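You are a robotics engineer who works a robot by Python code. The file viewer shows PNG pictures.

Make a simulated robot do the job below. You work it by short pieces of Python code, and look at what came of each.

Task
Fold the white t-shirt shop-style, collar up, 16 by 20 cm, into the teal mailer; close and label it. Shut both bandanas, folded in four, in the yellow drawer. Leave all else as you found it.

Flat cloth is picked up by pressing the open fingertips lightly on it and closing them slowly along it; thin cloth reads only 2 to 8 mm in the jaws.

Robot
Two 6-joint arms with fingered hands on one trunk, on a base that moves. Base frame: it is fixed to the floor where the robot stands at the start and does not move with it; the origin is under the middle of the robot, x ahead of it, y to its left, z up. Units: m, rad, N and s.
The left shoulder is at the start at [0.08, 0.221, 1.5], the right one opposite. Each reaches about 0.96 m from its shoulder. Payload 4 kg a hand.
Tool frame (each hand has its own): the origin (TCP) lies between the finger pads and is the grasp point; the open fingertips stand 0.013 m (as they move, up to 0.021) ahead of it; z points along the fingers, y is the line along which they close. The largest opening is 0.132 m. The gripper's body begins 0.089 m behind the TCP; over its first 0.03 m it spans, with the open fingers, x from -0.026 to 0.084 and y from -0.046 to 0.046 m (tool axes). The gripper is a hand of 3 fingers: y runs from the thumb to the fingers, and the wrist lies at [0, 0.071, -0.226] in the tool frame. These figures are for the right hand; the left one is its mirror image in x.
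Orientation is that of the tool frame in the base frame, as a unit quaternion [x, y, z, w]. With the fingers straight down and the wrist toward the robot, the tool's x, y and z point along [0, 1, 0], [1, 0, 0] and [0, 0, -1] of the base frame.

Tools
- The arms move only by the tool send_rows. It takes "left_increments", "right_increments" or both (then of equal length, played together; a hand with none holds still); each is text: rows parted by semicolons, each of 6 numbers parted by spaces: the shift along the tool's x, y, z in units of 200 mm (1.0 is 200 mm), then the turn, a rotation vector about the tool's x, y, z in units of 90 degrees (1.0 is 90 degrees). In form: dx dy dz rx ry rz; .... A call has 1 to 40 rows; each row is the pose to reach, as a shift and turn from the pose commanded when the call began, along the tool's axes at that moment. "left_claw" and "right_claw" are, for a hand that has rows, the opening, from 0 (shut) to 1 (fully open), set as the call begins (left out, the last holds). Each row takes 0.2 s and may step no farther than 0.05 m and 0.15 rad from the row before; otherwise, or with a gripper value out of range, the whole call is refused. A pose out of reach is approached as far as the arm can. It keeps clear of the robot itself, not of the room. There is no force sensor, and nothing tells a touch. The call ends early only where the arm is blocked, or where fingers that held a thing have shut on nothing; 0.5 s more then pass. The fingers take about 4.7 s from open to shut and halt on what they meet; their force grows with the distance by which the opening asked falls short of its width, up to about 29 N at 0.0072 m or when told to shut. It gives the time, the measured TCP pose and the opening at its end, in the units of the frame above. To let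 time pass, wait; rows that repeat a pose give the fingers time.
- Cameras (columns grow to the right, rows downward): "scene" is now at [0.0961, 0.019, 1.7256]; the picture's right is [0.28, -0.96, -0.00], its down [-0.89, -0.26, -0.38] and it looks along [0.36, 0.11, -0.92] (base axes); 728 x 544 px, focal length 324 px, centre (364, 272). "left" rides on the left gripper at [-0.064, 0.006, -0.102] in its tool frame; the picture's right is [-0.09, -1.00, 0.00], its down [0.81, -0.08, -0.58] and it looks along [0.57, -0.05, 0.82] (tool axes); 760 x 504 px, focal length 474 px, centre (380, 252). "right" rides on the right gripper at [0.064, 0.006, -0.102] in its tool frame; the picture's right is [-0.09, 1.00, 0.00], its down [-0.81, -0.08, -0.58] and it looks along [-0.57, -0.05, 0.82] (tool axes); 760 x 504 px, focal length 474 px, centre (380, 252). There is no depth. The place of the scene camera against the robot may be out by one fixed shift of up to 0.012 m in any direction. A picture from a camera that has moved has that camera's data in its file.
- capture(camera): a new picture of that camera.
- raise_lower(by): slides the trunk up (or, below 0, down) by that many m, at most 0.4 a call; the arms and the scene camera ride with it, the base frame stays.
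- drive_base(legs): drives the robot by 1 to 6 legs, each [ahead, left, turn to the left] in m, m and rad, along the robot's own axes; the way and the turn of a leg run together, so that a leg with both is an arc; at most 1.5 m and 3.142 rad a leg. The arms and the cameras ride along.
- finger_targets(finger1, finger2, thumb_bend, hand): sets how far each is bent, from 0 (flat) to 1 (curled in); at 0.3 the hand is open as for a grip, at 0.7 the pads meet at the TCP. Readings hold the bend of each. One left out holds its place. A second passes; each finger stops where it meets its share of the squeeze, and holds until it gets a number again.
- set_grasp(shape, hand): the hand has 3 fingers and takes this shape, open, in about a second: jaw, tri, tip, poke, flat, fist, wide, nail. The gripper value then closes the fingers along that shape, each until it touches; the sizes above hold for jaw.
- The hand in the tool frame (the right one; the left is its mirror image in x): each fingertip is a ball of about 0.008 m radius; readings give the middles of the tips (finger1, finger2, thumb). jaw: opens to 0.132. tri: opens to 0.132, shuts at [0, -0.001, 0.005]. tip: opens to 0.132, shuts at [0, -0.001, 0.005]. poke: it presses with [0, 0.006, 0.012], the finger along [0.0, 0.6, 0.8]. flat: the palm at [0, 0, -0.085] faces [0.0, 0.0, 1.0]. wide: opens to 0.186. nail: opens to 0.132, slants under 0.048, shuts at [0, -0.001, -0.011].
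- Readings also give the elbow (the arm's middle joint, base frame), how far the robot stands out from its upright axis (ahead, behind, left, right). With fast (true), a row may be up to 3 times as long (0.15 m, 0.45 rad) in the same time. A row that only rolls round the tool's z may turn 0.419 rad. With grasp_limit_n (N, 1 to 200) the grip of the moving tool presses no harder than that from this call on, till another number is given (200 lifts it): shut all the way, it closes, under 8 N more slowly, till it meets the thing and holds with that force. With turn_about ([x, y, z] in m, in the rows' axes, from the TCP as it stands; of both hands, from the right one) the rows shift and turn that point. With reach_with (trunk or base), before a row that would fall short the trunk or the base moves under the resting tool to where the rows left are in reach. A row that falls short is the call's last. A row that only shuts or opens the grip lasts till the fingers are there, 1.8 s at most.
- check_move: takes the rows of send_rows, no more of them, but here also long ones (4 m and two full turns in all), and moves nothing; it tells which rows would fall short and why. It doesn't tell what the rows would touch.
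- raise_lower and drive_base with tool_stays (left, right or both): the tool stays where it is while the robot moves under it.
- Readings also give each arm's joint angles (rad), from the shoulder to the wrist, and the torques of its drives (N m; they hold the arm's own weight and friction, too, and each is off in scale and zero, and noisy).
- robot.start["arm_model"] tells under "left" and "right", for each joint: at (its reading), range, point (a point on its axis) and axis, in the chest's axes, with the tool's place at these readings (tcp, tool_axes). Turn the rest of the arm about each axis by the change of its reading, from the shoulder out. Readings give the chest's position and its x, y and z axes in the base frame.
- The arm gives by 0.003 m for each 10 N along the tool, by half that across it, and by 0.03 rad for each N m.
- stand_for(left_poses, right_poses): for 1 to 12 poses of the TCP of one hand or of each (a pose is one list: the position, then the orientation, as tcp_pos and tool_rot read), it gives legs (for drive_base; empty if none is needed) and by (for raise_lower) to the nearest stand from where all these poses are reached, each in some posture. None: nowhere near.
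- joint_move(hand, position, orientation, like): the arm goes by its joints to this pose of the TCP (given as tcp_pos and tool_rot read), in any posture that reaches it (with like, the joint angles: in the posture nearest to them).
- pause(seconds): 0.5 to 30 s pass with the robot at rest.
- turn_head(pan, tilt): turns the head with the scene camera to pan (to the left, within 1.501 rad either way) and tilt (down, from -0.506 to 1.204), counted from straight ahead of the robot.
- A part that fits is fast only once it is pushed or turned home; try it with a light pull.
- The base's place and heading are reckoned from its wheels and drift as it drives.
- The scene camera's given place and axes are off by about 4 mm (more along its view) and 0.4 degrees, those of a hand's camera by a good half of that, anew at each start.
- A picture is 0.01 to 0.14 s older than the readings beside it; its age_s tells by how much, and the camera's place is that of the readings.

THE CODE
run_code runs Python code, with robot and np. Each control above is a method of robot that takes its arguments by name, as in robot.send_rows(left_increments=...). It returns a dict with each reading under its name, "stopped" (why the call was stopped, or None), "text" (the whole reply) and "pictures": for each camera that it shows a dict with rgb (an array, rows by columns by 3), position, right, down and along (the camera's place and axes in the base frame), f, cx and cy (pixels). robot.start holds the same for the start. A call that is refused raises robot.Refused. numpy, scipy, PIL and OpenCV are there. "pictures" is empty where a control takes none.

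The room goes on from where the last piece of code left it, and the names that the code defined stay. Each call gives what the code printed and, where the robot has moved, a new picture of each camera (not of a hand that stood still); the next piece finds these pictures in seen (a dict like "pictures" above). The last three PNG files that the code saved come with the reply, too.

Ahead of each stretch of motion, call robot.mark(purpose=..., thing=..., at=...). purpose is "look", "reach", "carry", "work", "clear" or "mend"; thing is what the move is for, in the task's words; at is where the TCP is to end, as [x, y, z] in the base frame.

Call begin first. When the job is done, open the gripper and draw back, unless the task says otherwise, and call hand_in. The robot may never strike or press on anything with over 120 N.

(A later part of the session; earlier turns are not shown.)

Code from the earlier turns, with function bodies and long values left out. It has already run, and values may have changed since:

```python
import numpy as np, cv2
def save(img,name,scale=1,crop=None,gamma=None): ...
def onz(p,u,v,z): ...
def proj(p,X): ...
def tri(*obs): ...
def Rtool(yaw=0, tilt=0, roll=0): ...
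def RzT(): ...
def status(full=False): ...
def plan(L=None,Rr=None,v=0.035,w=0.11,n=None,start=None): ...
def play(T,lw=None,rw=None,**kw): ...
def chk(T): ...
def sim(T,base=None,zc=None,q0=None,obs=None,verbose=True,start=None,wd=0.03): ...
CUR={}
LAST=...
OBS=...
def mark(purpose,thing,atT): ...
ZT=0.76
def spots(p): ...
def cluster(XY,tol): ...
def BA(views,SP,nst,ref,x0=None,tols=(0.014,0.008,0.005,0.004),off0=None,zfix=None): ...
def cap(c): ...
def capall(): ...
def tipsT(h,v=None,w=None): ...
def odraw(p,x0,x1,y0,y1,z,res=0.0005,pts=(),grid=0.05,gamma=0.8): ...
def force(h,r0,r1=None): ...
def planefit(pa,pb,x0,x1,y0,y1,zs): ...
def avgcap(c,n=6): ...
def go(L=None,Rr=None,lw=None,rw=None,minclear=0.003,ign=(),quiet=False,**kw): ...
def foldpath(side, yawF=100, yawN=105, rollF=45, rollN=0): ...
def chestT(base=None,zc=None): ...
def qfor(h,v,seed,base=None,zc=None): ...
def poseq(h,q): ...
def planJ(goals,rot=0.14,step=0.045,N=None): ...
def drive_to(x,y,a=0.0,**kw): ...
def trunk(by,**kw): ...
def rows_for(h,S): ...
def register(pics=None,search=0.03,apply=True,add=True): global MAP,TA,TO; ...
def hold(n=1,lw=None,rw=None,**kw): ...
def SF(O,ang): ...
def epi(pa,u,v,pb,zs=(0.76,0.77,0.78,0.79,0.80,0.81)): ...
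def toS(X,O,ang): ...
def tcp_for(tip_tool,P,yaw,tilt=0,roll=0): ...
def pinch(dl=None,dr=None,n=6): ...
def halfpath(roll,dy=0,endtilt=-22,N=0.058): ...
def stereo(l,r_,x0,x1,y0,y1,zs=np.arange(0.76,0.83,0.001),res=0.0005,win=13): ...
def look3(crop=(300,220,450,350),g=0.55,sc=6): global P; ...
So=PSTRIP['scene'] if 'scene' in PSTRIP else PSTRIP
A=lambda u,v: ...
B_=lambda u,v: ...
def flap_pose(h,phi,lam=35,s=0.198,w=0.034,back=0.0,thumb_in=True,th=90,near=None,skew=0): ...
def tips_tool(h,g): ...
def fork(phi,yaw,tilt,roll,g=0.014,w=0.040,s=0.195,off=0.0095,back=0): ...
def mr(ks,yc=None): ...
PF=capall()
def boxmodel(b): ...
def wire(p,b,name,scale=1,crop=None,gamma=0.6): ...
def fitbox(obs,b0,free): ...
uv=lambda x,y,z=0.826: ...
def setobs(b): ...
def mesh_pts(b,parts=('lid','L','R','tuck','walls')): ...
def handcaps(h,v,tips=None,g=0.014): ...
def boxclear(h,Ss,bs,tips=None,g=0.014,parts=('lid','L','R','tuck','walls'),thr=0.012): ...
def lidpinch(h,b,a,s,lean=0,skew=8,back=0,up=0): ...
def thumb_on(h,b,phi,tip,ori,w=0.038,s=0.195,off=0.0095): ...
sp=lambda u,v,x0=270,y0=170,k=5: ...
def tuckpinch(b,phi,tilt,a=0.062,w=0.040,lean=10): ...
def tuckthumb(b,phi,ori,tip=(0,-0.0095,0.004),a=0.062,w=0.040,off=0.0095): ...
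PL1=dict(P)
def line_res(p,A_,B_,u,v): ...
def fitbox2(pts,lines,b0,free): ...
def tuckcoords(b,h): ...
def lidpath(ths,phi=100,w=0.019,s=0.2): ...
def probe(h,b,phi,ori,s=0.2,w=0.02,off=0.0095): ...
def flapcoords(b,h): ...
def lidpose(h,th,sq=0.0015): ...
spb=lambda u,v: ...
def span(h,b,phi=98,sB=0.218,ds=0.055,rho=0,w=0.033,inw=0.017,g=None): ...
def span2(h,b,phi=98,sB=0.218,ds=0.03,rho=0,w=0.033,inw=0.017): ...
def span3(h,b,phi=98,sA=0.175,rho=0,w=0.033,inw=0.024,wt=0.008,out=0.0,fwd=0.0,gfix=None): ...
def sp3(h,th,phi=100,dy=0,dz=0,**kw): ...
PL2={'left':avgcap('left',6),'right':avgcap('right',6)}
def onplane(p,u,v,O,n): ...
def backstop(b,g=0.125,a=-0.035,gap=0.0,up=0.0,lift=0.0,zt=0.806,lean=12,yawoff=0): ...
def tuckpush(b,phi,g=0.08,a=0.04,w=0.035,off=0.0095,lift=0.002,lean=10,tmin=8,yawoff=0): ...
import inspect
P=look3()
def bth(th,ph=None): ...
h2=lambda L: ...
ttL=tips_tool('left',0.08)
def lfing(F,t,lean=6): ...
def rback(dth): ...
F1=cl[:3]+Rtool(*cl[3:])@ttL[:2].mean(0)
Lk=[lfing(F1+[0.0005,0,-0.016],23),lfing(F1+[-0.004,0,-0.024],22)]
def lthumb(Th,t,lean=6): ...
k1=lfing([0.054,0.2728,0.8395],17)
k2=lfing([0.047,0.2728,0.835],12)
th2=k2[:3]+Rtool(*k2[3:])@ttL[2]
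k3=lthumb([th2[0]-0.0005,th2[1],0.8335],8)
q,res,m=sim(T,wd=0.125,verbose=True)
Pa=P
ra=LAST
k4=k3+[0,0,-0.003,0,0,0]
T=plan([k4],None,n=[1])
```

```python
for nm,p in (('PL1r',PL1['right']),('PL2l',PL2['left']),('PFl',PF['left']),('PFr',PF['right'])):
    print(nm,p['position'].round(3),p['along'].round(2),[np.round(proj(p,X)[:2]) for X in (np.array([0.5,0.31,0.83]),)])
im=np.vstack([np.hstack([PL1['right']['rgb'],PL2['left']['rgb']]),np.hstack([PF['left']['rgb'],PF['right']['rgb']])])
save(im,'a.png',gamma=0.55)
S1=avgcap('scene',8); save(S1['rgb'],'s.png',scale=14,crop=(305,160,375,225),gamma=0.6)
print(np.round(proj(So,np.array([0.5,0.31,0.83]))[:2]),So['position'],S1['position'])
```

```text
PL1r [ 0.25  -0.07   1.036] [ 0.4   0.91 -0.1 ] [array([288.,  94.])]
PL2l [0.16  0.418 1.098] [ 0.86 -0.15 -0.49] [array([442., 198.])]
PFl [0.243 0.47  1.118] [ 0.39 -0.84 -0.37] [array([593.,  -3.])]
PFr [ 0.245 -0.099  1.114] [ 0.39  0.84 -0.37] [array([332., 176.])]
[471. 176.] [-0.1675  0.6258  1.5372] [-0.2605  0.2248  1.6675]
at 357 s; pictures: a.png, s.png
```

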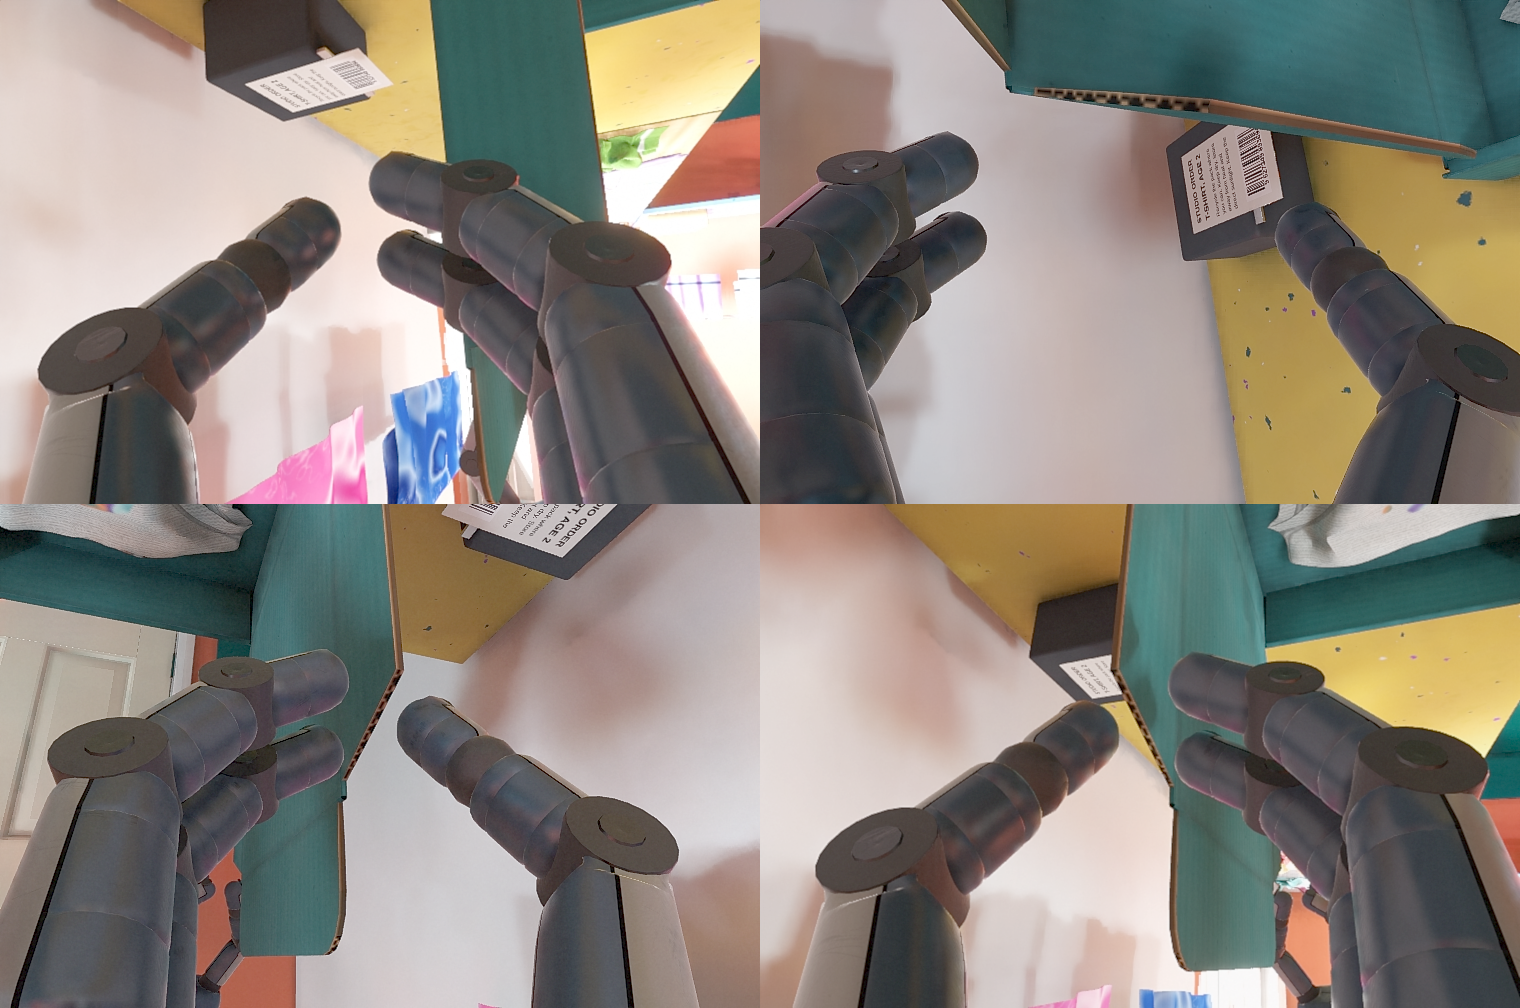

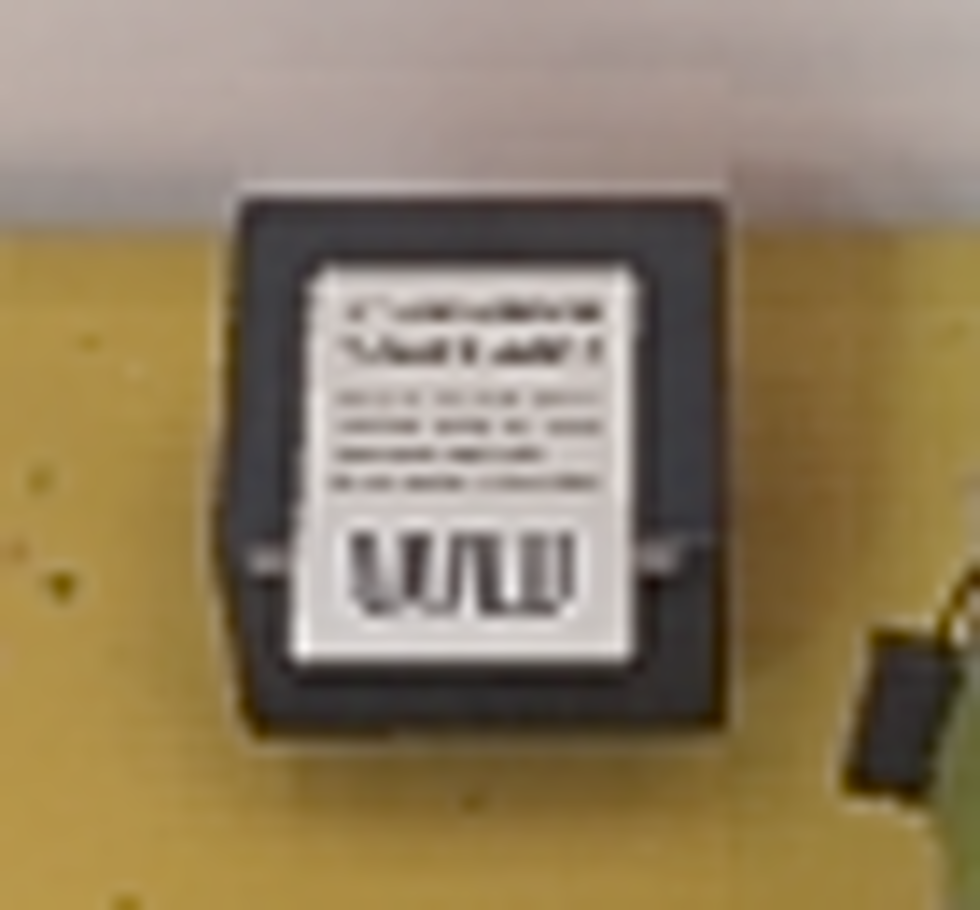

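```python
save(PL1['right']['rgb'],'a.png',scale=7,crop=(195,0,405,140),gamma=0.55)
save(PL2['left']['rgb'],'b.png',scale=7,crop=(395,110,565,275),gamma=0.55)
save(PF['left']['rgb'],'c.png',scale=6,crop=(430,0,670,90),gamma=0.55)
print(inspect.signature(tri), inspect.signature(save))
```

```text
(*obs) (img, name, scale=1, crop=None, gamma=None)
at 357 s; pictures: a.png, b.png, c.png
```

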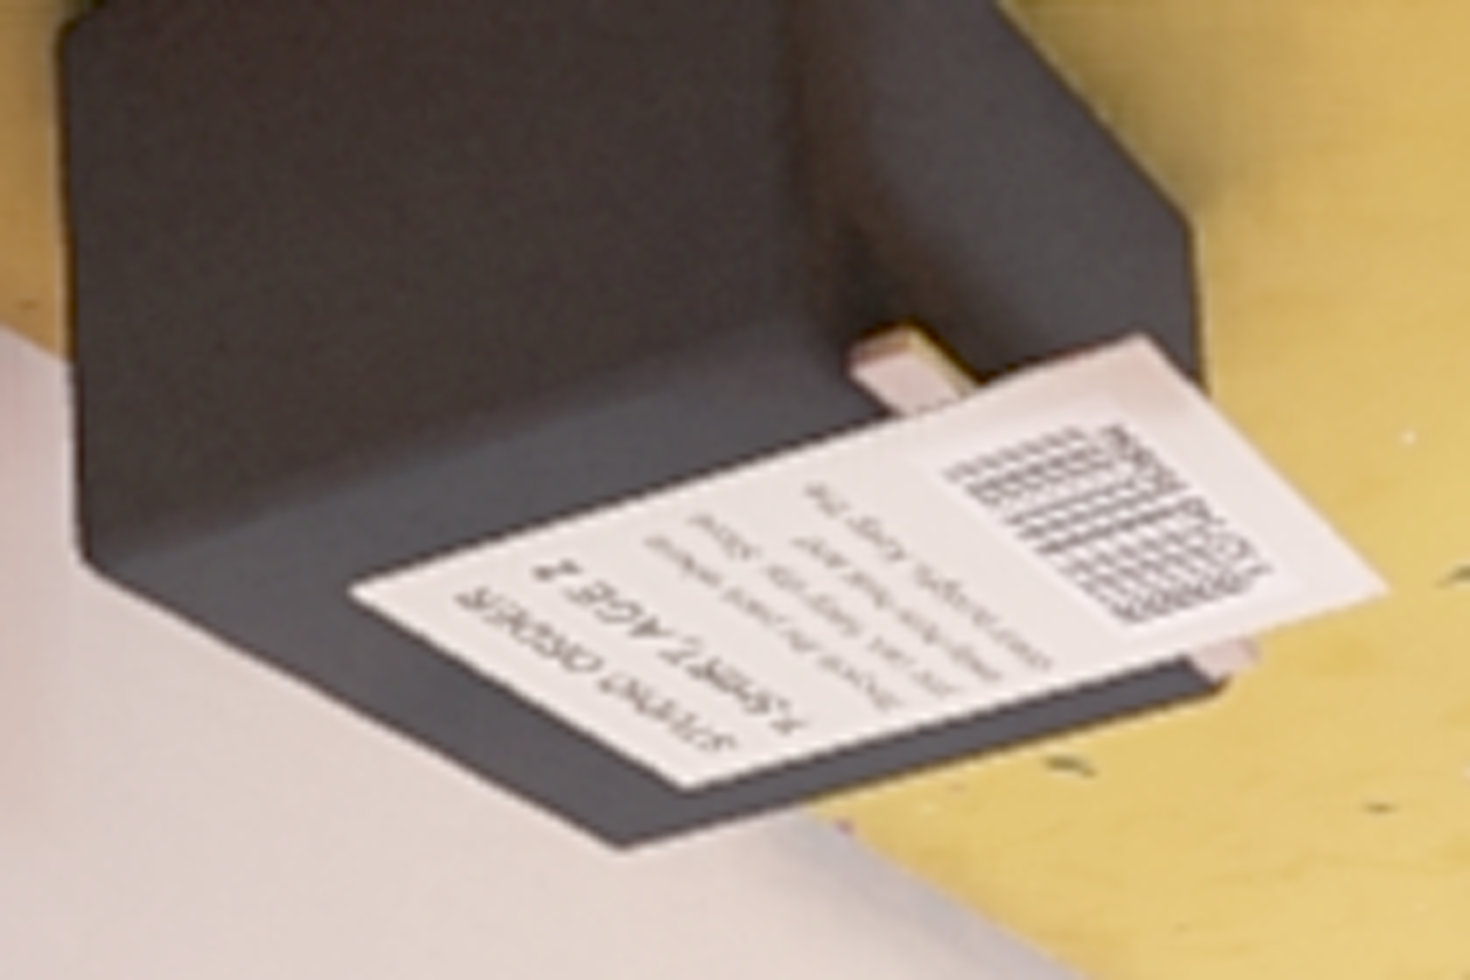

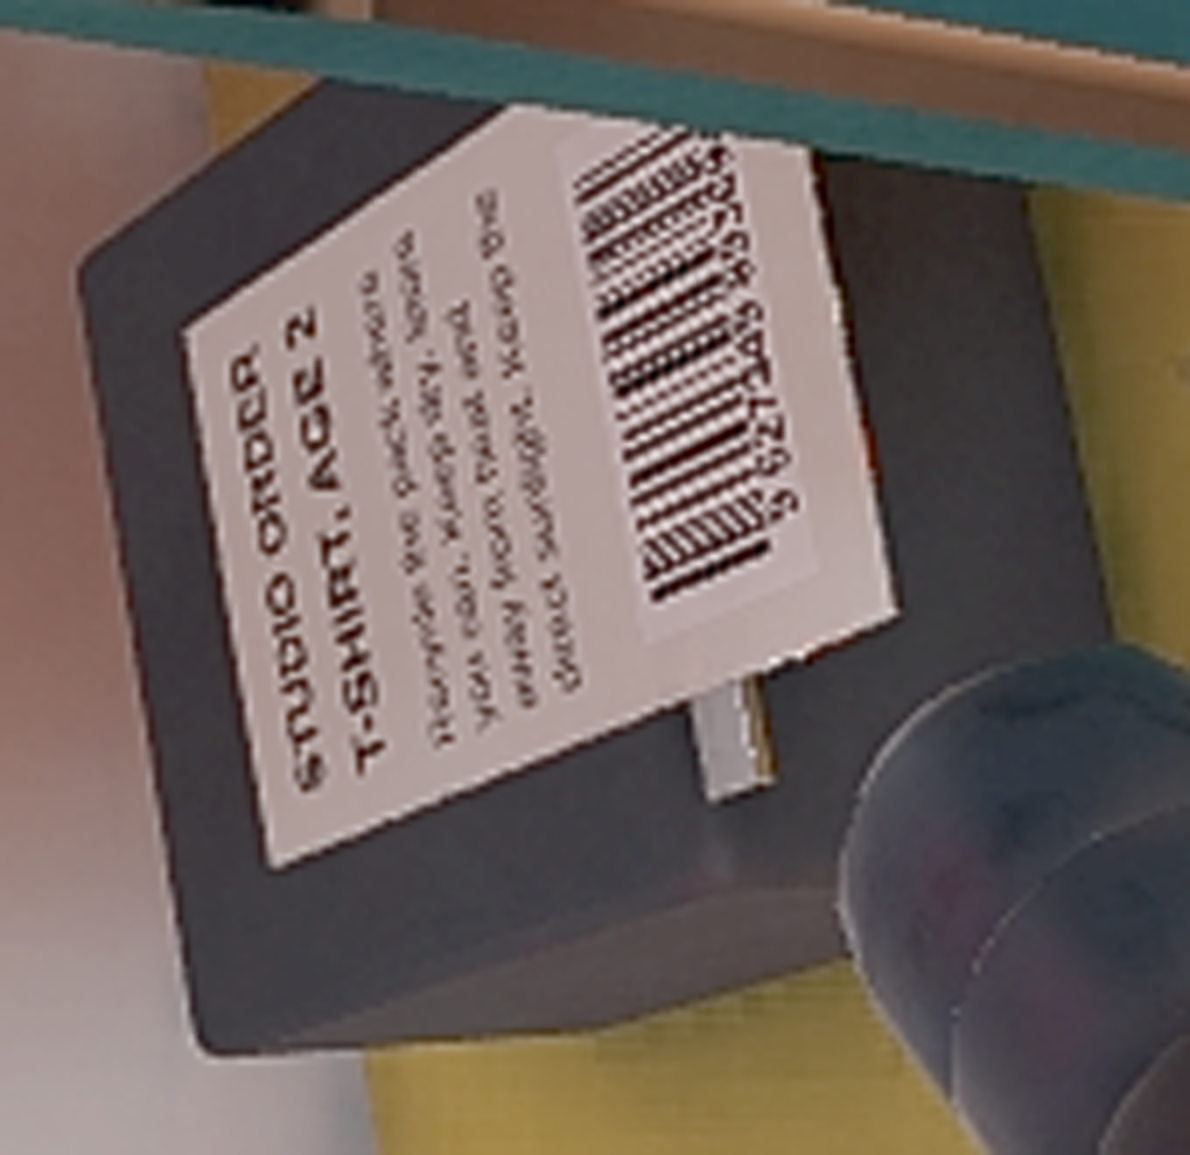

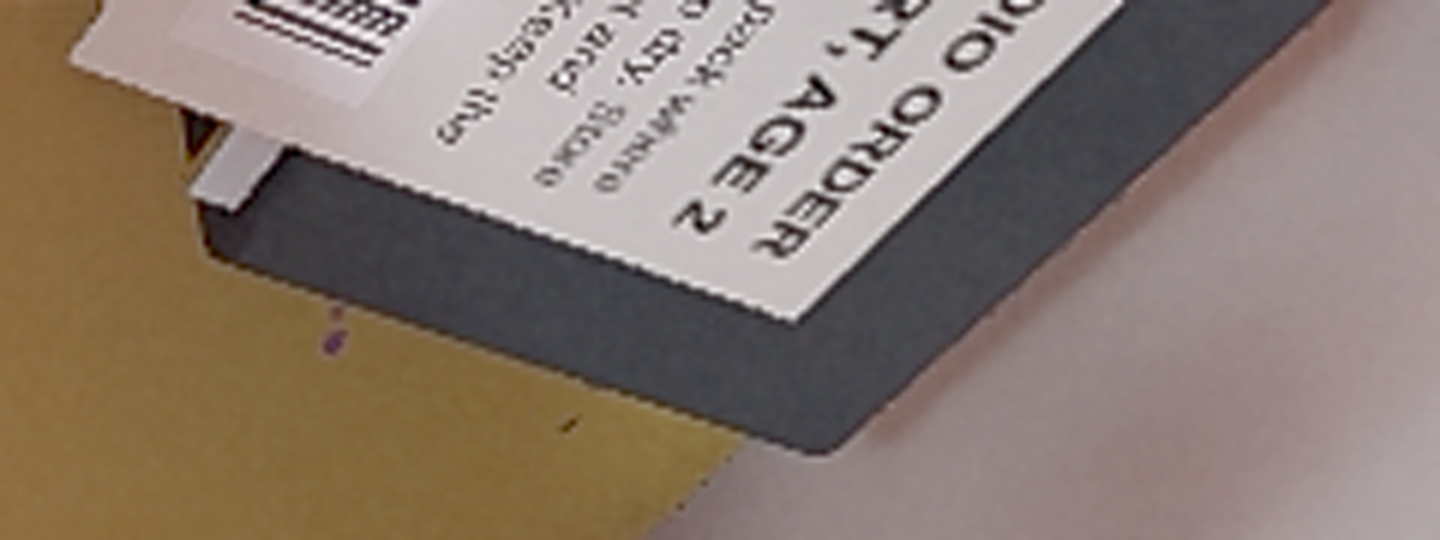

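```python
def uc(u,v,x0,y0,s): return (x0+(u+0.5)/s-0.5,y0+(v+0.5)/s-0.5)
A=lambda u,v:(PL1['right'],*uc(u,v,195,0,7)); B=lambda u,v:(PL2['left'],*uc(u,v,395,110,7)); C=lambda u,v:(PF['left'],*uc(u,v,430,0,6)); Sx=lambda u,v:(S1,*uc(u,v,305,160,14))
def tri2(obs):
    Am=np.zeros((3,3));bb=np.zeros(3)
    for p,u,v in obs:
        d=p['along']+p['right']*(u-p['cx'])/p['f']+p['down']*(v-p['cy'])/p['f']; d/=np.linalg.norm(d)
        w=0.3 if p['f']<400 else 1
        Mx=w*(np.eye(3)-np.outer(d,d)); Am+=Mx; bb+=Mx@p['position']
    X=np.linalg.solve(Am,bb); return X,[np.round(np.array(proj(p,X)[:2])-[u,v],1).tolist() for p,u,v in obs]
pts={'FR':[A(349,592),B(183,333),C(795,323),Sx(637,265)],'FL':[A(685,790),B(272,868),Sx(312,268)],
'NR':[A(1140,333),C(70,62),Sx(634,662)],'NL':[A(1392,592),B(900,612),Sx(292,660)],
'barR':[A(908,345),C(190,197),Sx(680,558)],'barL':[A(1258,662),B(752,785),Sx(250,558)],
'bFR':[A(85,565),B(78,270),C(825,455),Sx(728,200)],'bFL':[A(625,848),B(203,1055),Sx(240,200)]}
LB={}
for k,o in pts.items():
    X,e=tri2(o); LB[k]=X; print(k,X.round(4),e)
print(onz(*Sx(728,735),ZT),onz(*Sx(250,738),ZT),onz(*A(1190,225),ZT),onz(*A(62,30),ZT))
```

```text
FR [0.5152 0.2635 0.8349] [[0.1, 0.3], [0.0, -0.2], [1.1, 0.3], [0.3, 0.9]]
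FL [0.5159 0.3403 0.8351] [[0.1, 0.0], [-0.6, 0.8], [0.7, 0.6]]
NR [0.4005 0.2638 0.8334] [[0.2, -0.0], [0.2, 0.0], [0.1, 0.0]]
NL [0.4005 0.3407 0.8343] [[0.2, 0.0], [-0.2, 0.7], [0.6, 0.2]]
barR [0.4252 0.2522 0.834 ] [[-0.4, 1.1], [0.6, -0.1], [0.5, 1.2]]
barL [0.4267 0.3523 0.8338] [[-0.4, 0.6], [-0.4, 0.5], [0.4, 1.1]]
bFR [0.5403 0.2434 0.8326] [[-0.1, 0.2], [0.4, -0.5], [0.8, 0.3], [-0.2, 0.4]]
bFL [0.5415 0.3607 0.8322] [[-0.2, 0.5], [0.2, 0.3], [0.3, 0.4]]
[0.4359 0.244  0.76  ] [0.436  0.3623 0.76  ] [0.4351 0.3612 0.76  ] [0.5404 0.2439 0.76  ]
at 357 s; pictures: none, as the robot has not moved
```

```python
OBS['disp']=((0.433,0.243,0.75),(0.542,0.362,0.835))
BX=np.array([0.3005,0.2265,-1.8,0,91,91,90])
cl=CUR['left'].copy(); cr=CUR['right'].copy()
def lab(x,z,t,y=0.302,yaw=0,roll=0): return tcp_for([0,0,0.005],[x,y,z],yaw,t,roll)
for nm,Lk in {'a':[cl+[0,0.005,0.04,3,0,0],[0.17,0.33,0.93,-130,25,-20],[0.25,0.32,0.93,-60,45,-15],lab(0.35,0.876,60),lab(0.412,0.8365,60),lab(0.443,0.907,45),lab(0.3,0.93,45),lab(0.135,0.845,45,0.23)],
             }.items():
    T=plan(Lk,None); print(nm); q,res,m=sim(T,wd=0.03,start=None)
    for k in Lk:
        print(np.round(k,3),end=' ')
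        qq=qfor('left',k,q['left'] if isinstance(q,dict) else q); print(np.round(qq,2) if not isinstance(qq,tuple) else (np.round(qq[0],2),qq[1]))
```

```text
a
rows 48
  left {'err': 0.0, 'marg': 0.238, 'dq': 0.245, 'j4': 0.684, 'at': (42, 6)} q [-0.63 -0.03  0.    1.7  -0.05 -1.6   0.63]
  clear {'arms': (0.02, 32, 'cam', 'palm'), 'disp': (0.011, 35, 'left', 'th')}
[   0.092    0.277    0.868 -178.982    7.834   -6.215] [-0.5  -0.2   0.    1.93 -0.38 -0.98 -2.48]
[   0.17    0.33    0.93 -130.     25.    -20.  ] [-0.32 -0.13  0.    1.99 -0.56 -1.21 -1.64]
[  0.25   0.32   0.93 -60.    45.   -15.  ] [-0.34  0.11  0.    1.74 -0.44 -1.64 -0.49]
[ 0.346  0.302  0.878  0.    60.     0.   ] [-0.3   0.29  0.    1.29 -0.11 -1.25  0.32]
[ 0.408  0.302  0.839  0.    60.     0.   ] [-0.27  0.53  0.    0.8  -0.11 -0.99  0.32]
[ 0.439  0.302  0.911  0.    45.     0.   ] [-0.23  0.77  0.    0.69 -0.02 -1.38  0.24]
[ 0.296  0.302  0.934  0.    45.     0.   ] [-0.3   0.3   0.    1.54 -0.02 -1.75  0.3 ]
[ 0.131  0.23   0.849  0.    45.     0.   ] [-0.63 -0.03  0.    1.7  -0.05 -1.6   0.63]
at 357 s; pictures: none, as the robot has not moved
```

```python
Lk=[cl+[-0.002,0.002,0.02,1,0,0],cl+[0.0,0.012,0.055,9,3,-2]]
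Rk=[cr+[0.004,-0.002,0.02,0,0,0],cr+[0.012,-0.03,0.055,0,0,0]]
mark('clear','mailer',Lk[-1])
go(Lk,Rk,n=[2,2])
look3(crop=(270,180,450,340),sc=5)
save(P['left']['rgb'],'l.png',scale=2,gamma=0.5); save(P['right']['rgb'],'r.png',scale=2,gamma=0.5)
```

```text
rows 4
  left {'err': 0.0, 'marg': 0.514, 'dq': 0.077, 'j4': 1.841, 'at': (1, 7)} q [-0.5  -0.23  0.    1.99 -0.45 -0.99 -2.34]
  right {'err': 0.0, 'marg': 0.176, 'dq': 0.061, 'j4': 0.994, 'at': (3, 7)} q [-0.2   0.52  0.    1.14  0.09 -1.32 -2.83]
  clear {'arms': (0.06, 0, 'th', 'f')}
left T [0.0913 0.2844 0.8831] [-172.9   10.8   -8.3] err mm [-0.8  0.   0.5] w 0.0806 bend [0.46, 0.46, 0.45]
right T [0.2552 0.1639 0.8916] [174.1 -21.5  13.3] err mm [-1.   0.3 -0.1] w 0.1253 bend [0.32, 0.32, 0.32]
t 358.1 base T [-0.36    0.2286] -0.0042 chest z 1.4394
at 358 s; pictures: scene, right, left, s.png, l.png, r.png
```

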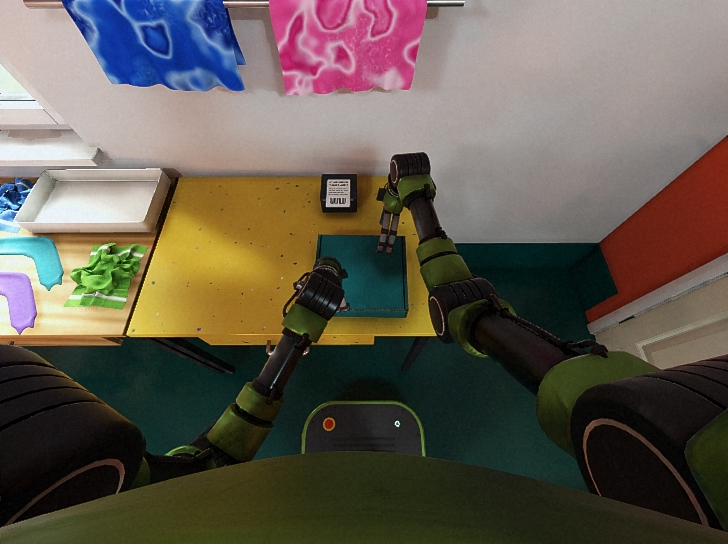

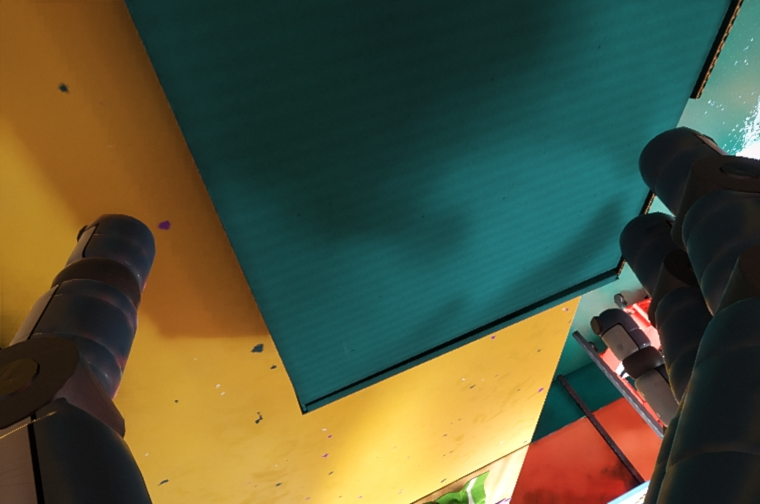

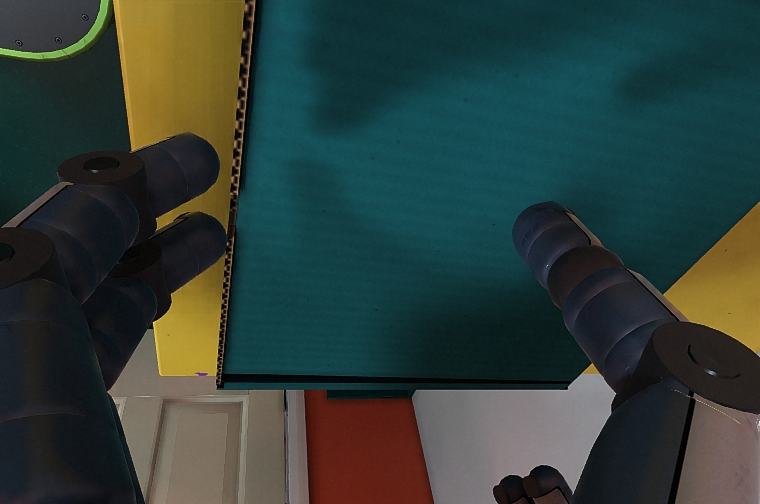

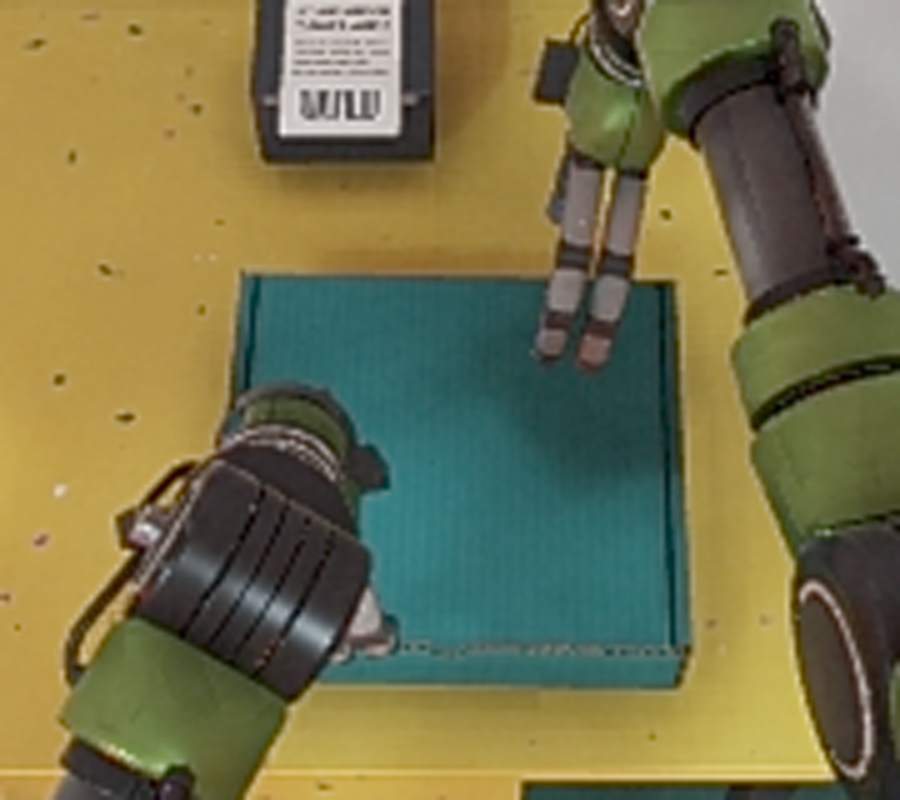

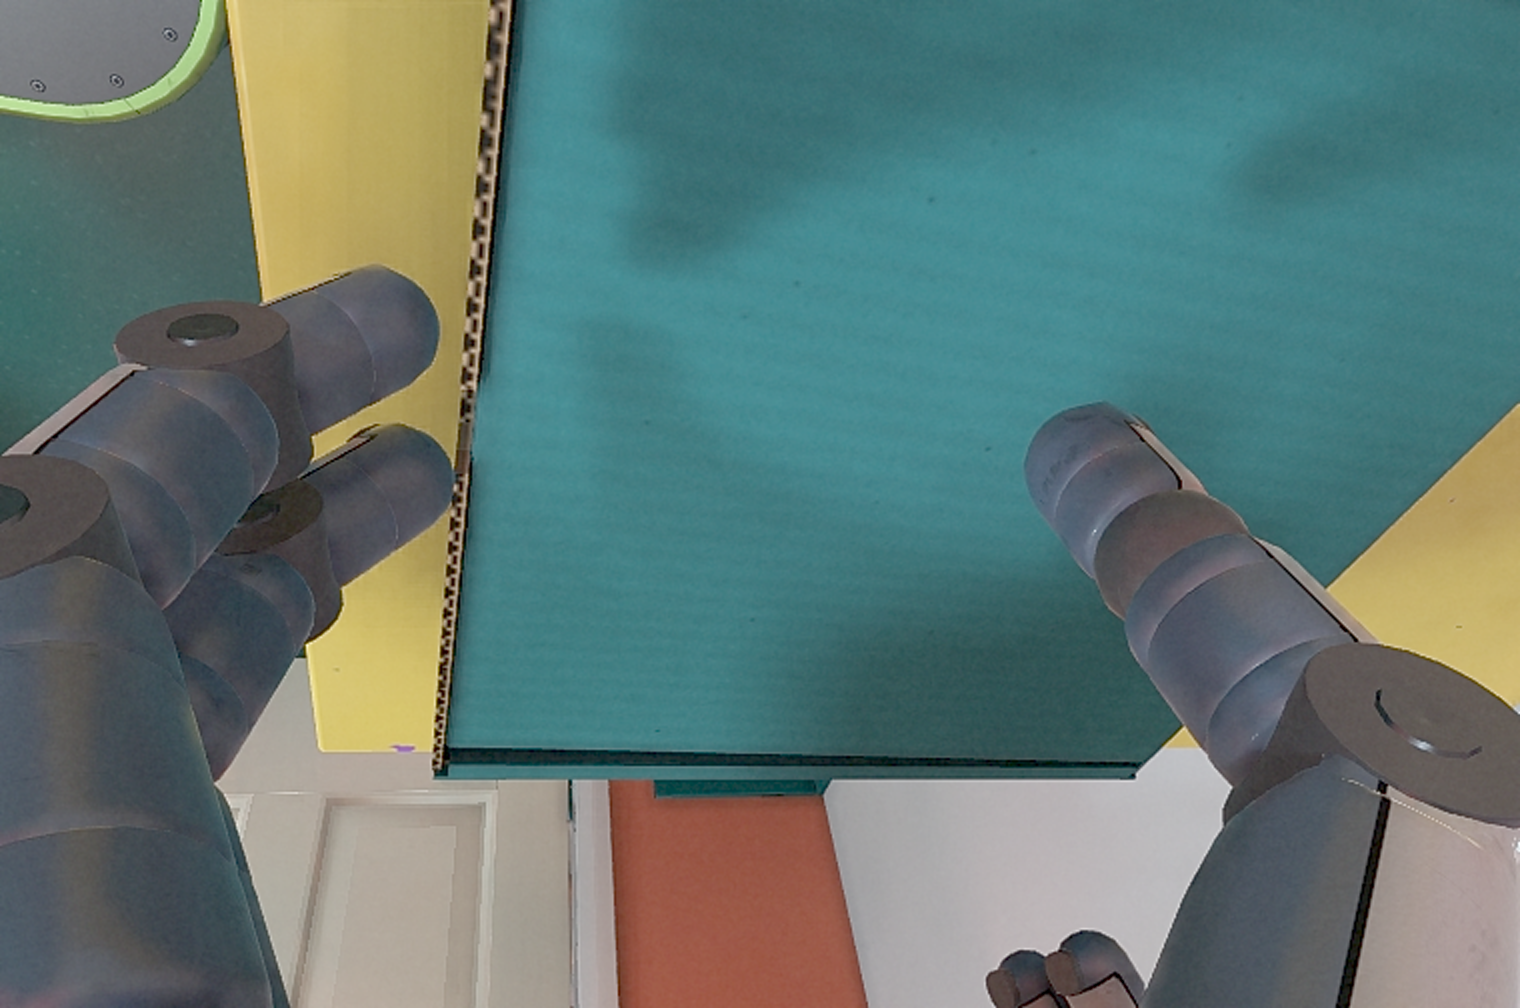

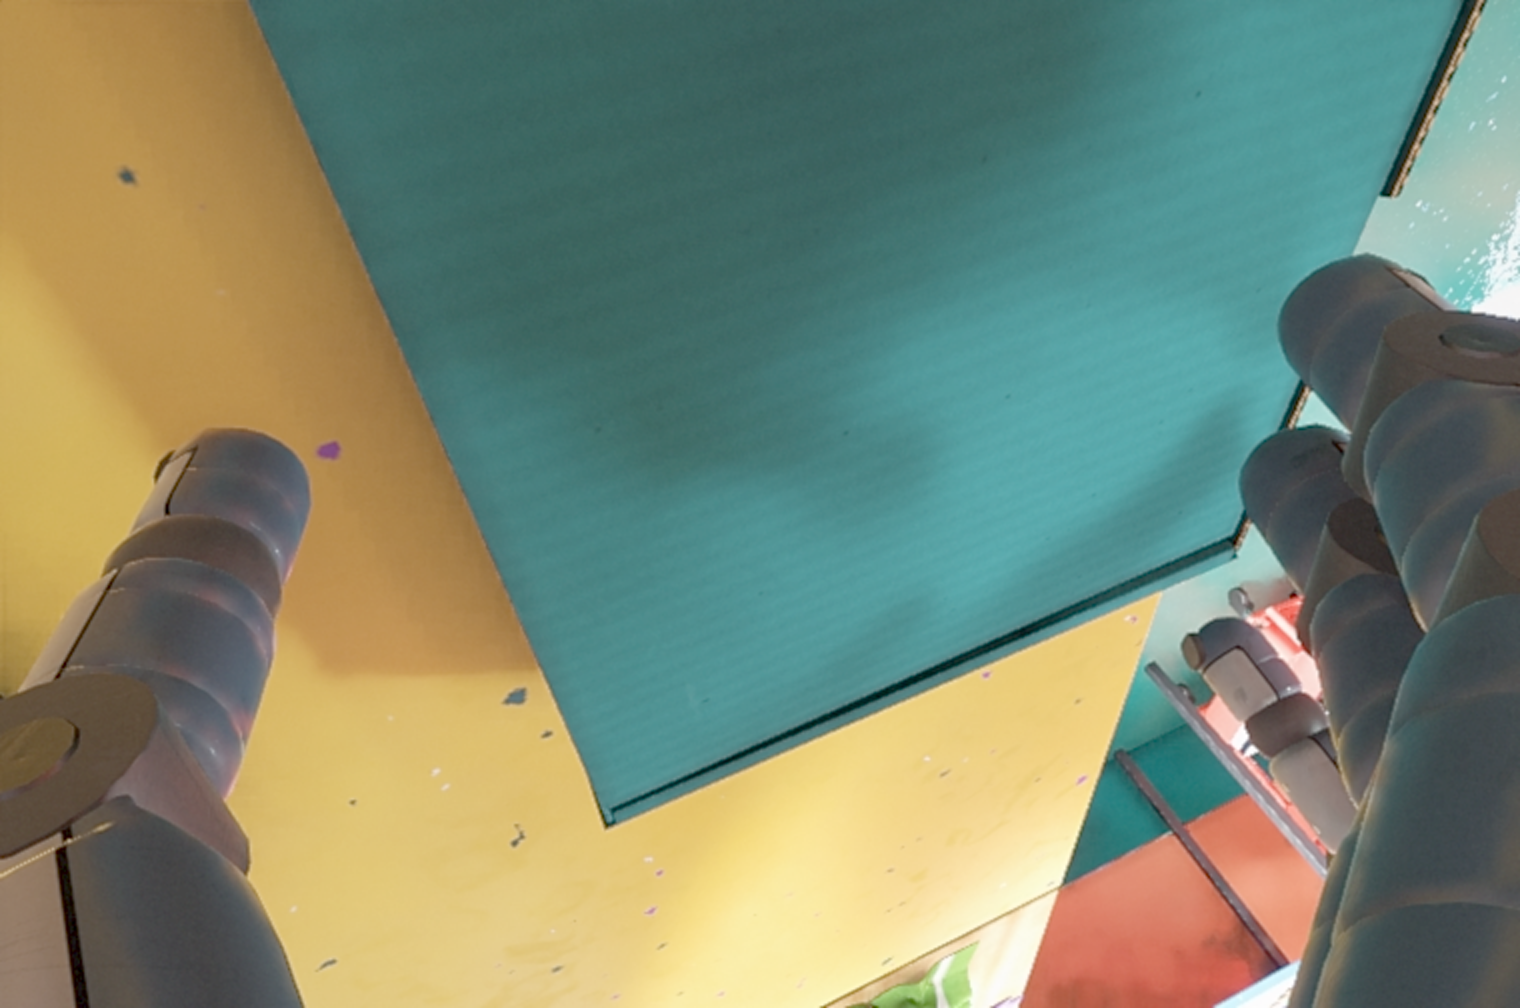

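```python
BX=np.array([0.3005,0.2265,-1.8,-0.3,91,91,90])
cl=CUR['left'].copy(); cr=CUR['right'].copy()
pre=lab(0.412-0.045*0.866,0.8365+0.045*0.5,60)
Lk=[[0.17,0.315,0.905,-120,27,-16],[0.27,0.315,0.905,-50,48,-10],pre]
T=plan(Lk,None,w=0.135); n=len(T['left'])
wait=np.array([0.285,0.10,0.895,174,-21,13])
s=np.clip(np.arange(1,n+1)/6,0,1); s=s*s*(3-2*s)
T['right']=cr+s[:,None]*(wait-cr)
q,res,m=sim(T,wd=0.08)
boxclear('left',T['left'],BX,g=0.034,thr=0.03); boxclear('left',[lab(0.412,0.8365,60)],BX,g=0.034,thr=0.03)
print(chk(T))
```

```text
rows 27
  left {'err': 0.0, 'marg': 0.417, 'dq': 0.127, 'j4': 1.126, 'at': (16, 6)} q [-0.29  0.36  0.    1.13 -0.11 -1.16  0.32]
  right {'err': 0.0, 'marg': 0.057, 'dq': 0.029, 'j4': 1.045, 'at': (5, 7)} q [-0.09  0.58  0.    1.05  0.12 -1.29 -2.94]
  clear {'disp': (0.064, 26, 'left', 'f')}
left near box: {'thtip-lid': (0.0286, 22), 'thtip-walls': (0.0286, 22), 'thd-lid': (0.0135, 24), 'thd-walls': (0.0137, 24), 'thm-lid': (0.0047, 26), 'thm-walls': (0.0047, 26), 'thp-lid': (0.0041, 26), 'thp-walls': (0.0041, 26)}
left near box: {'thm-lid': (0.0269, 0), 'thm-walls': (0.0269, 0), 'thp-lid': (0.0118, 0), 'thp-walls': (0.0118, 0), 'palm-lid': (0.0256, 0), 'palm-walls': (0.0256, 0)}
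every row is in reach
left fingertips at the last pose, as now bent (base frame): [[0.685, 0.205, 0.901], [0.682, 0.229, 0.901], [0.636, 0.21, 0.817]]
right fingertips at the last pose, as now bent (base frame): [[0.534, -0.017, 0.915], [0.534, 0.006, 0.919], [0.666, 0.009, 0.865]]
None
at 358 s; pictures: scene
```

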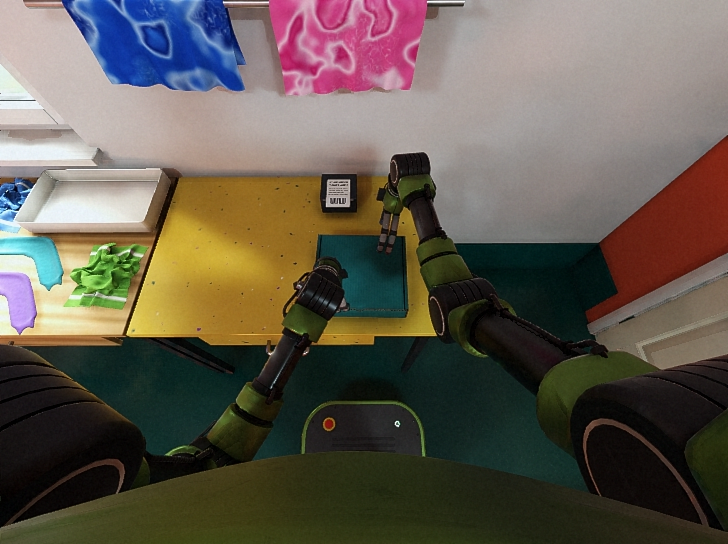

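```python
TL=53; ax=np.array([np.sin(np.radians(TL)),-np.cos(np.radians(TL))])
pre=lab(0.412-0.035*ax[0],0.837-0.035*ax[1],TL)
Lk=[[0.17,0.315,0.91,-120,24,-16],[0.275,0.315,0.915,-50,42,-10],pre]
T=plan(Lk,None,w=0.135); n=len(T['left'])
wait=np.array([0.285,0.10,0.895,166,-19,15])
s=np.clip(np.arange(1,n+1)/6,0,1); s=s*s*(3-2*s)
T['right']=cr+s[:,None]*(wait-cr)
q,res,m=sim(T,wd=0.08)
boxclear('left',T['left'],BX,g=0.03,thr=0.03); boxclear('left',T['left'][:10],BX,g=0.08,thr=0.03)
assert all(res[h]['err']<1e-3 for h in T)
mark('reach','label',pre)
play(T,lw=0.03,rw=0.03); status(True)
look3(crop=(270,150,450,340),sc=5)
save(P['left']['rgb'],'l.png',scale=2,gamma=0.6); save(P['right']['rgb'],'r.png',scale=2,gamma=0.6); print(tipsT('left').round(4))
```

```text
rows 27
  left {'err': 0.0, 'marg': 0.307, 'dq': 0.117, 'j4': 1.024, 'at': (17, 6)} q [-0.27  0.46  0.    1.02 -0.06 -1.27  0.29]
  right {'err': 0.0, 'marg': 0.178, 'dq': 0.027, 'j4': 1.086, 'at': (0, 7)} q [-0.09  0.56  0.    1.09  0.06 -1.29 -2.8 ]
  clear {'disp': (0.053, 26, 'left', 'f')}
left near box: {'thd-lid': (0.0244, 24), 'thd-walls': (0.0245, 24), 'thm-lid': (0.0152, 26), 'thm-walls': (0.0152, 26), 'thp-lid': (0.0142, 26), 'thp-walls': (0.0142, 26)}
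left near box: {}
left T [0.3798 0.3021 0.8608] [ 0.3 53.   0.3] err mm [-0.2  0.1 -0.3] w 0.03 bend [0.61, 0.61, 0.61]
   q [-0.272, 0.466, 0.0, 1.019, -0.066, -1.265, 0.29] tau [-1.16, 19.33, -1.4, 6.92, -0.23, -0.01, -0.2] tips [[-0.0123, 0.0227, 0.0048], [0.0125, 0.0229, 0.0052], [0.0004, -0.0237, 0.0038]]
right T [0.2845 0.0999 0.8951] [166.  -19.   15.3] err mm [-0.5 -0.1  0.1] w 0.0298 bend [0.61, 0.61, 0.61]
   q [-0.086, 0.555, 0.0, 1.093, 0.066, -1.29, -2.805] tau [-0.8, 19.22, 2.52, 6.39, 0.51, 0.52, -0.14] tips [[0.0118, 0.0234, 0.0055], [-0.0121, 0.0222, 0.0047], [-0.0001, -0.0235, 0.0042]]
t 364.0 base T [-0.36    0.2287] -0.0042 chest z 1.4394
[[0.3974 0.2898 0.876 ]
 [0.3977 0.3146 0.876 ]
 [0.3686 0.3025 0.8396]]
at 364 s; pictures: scene, right, left, s.png, l.png, r.png
```

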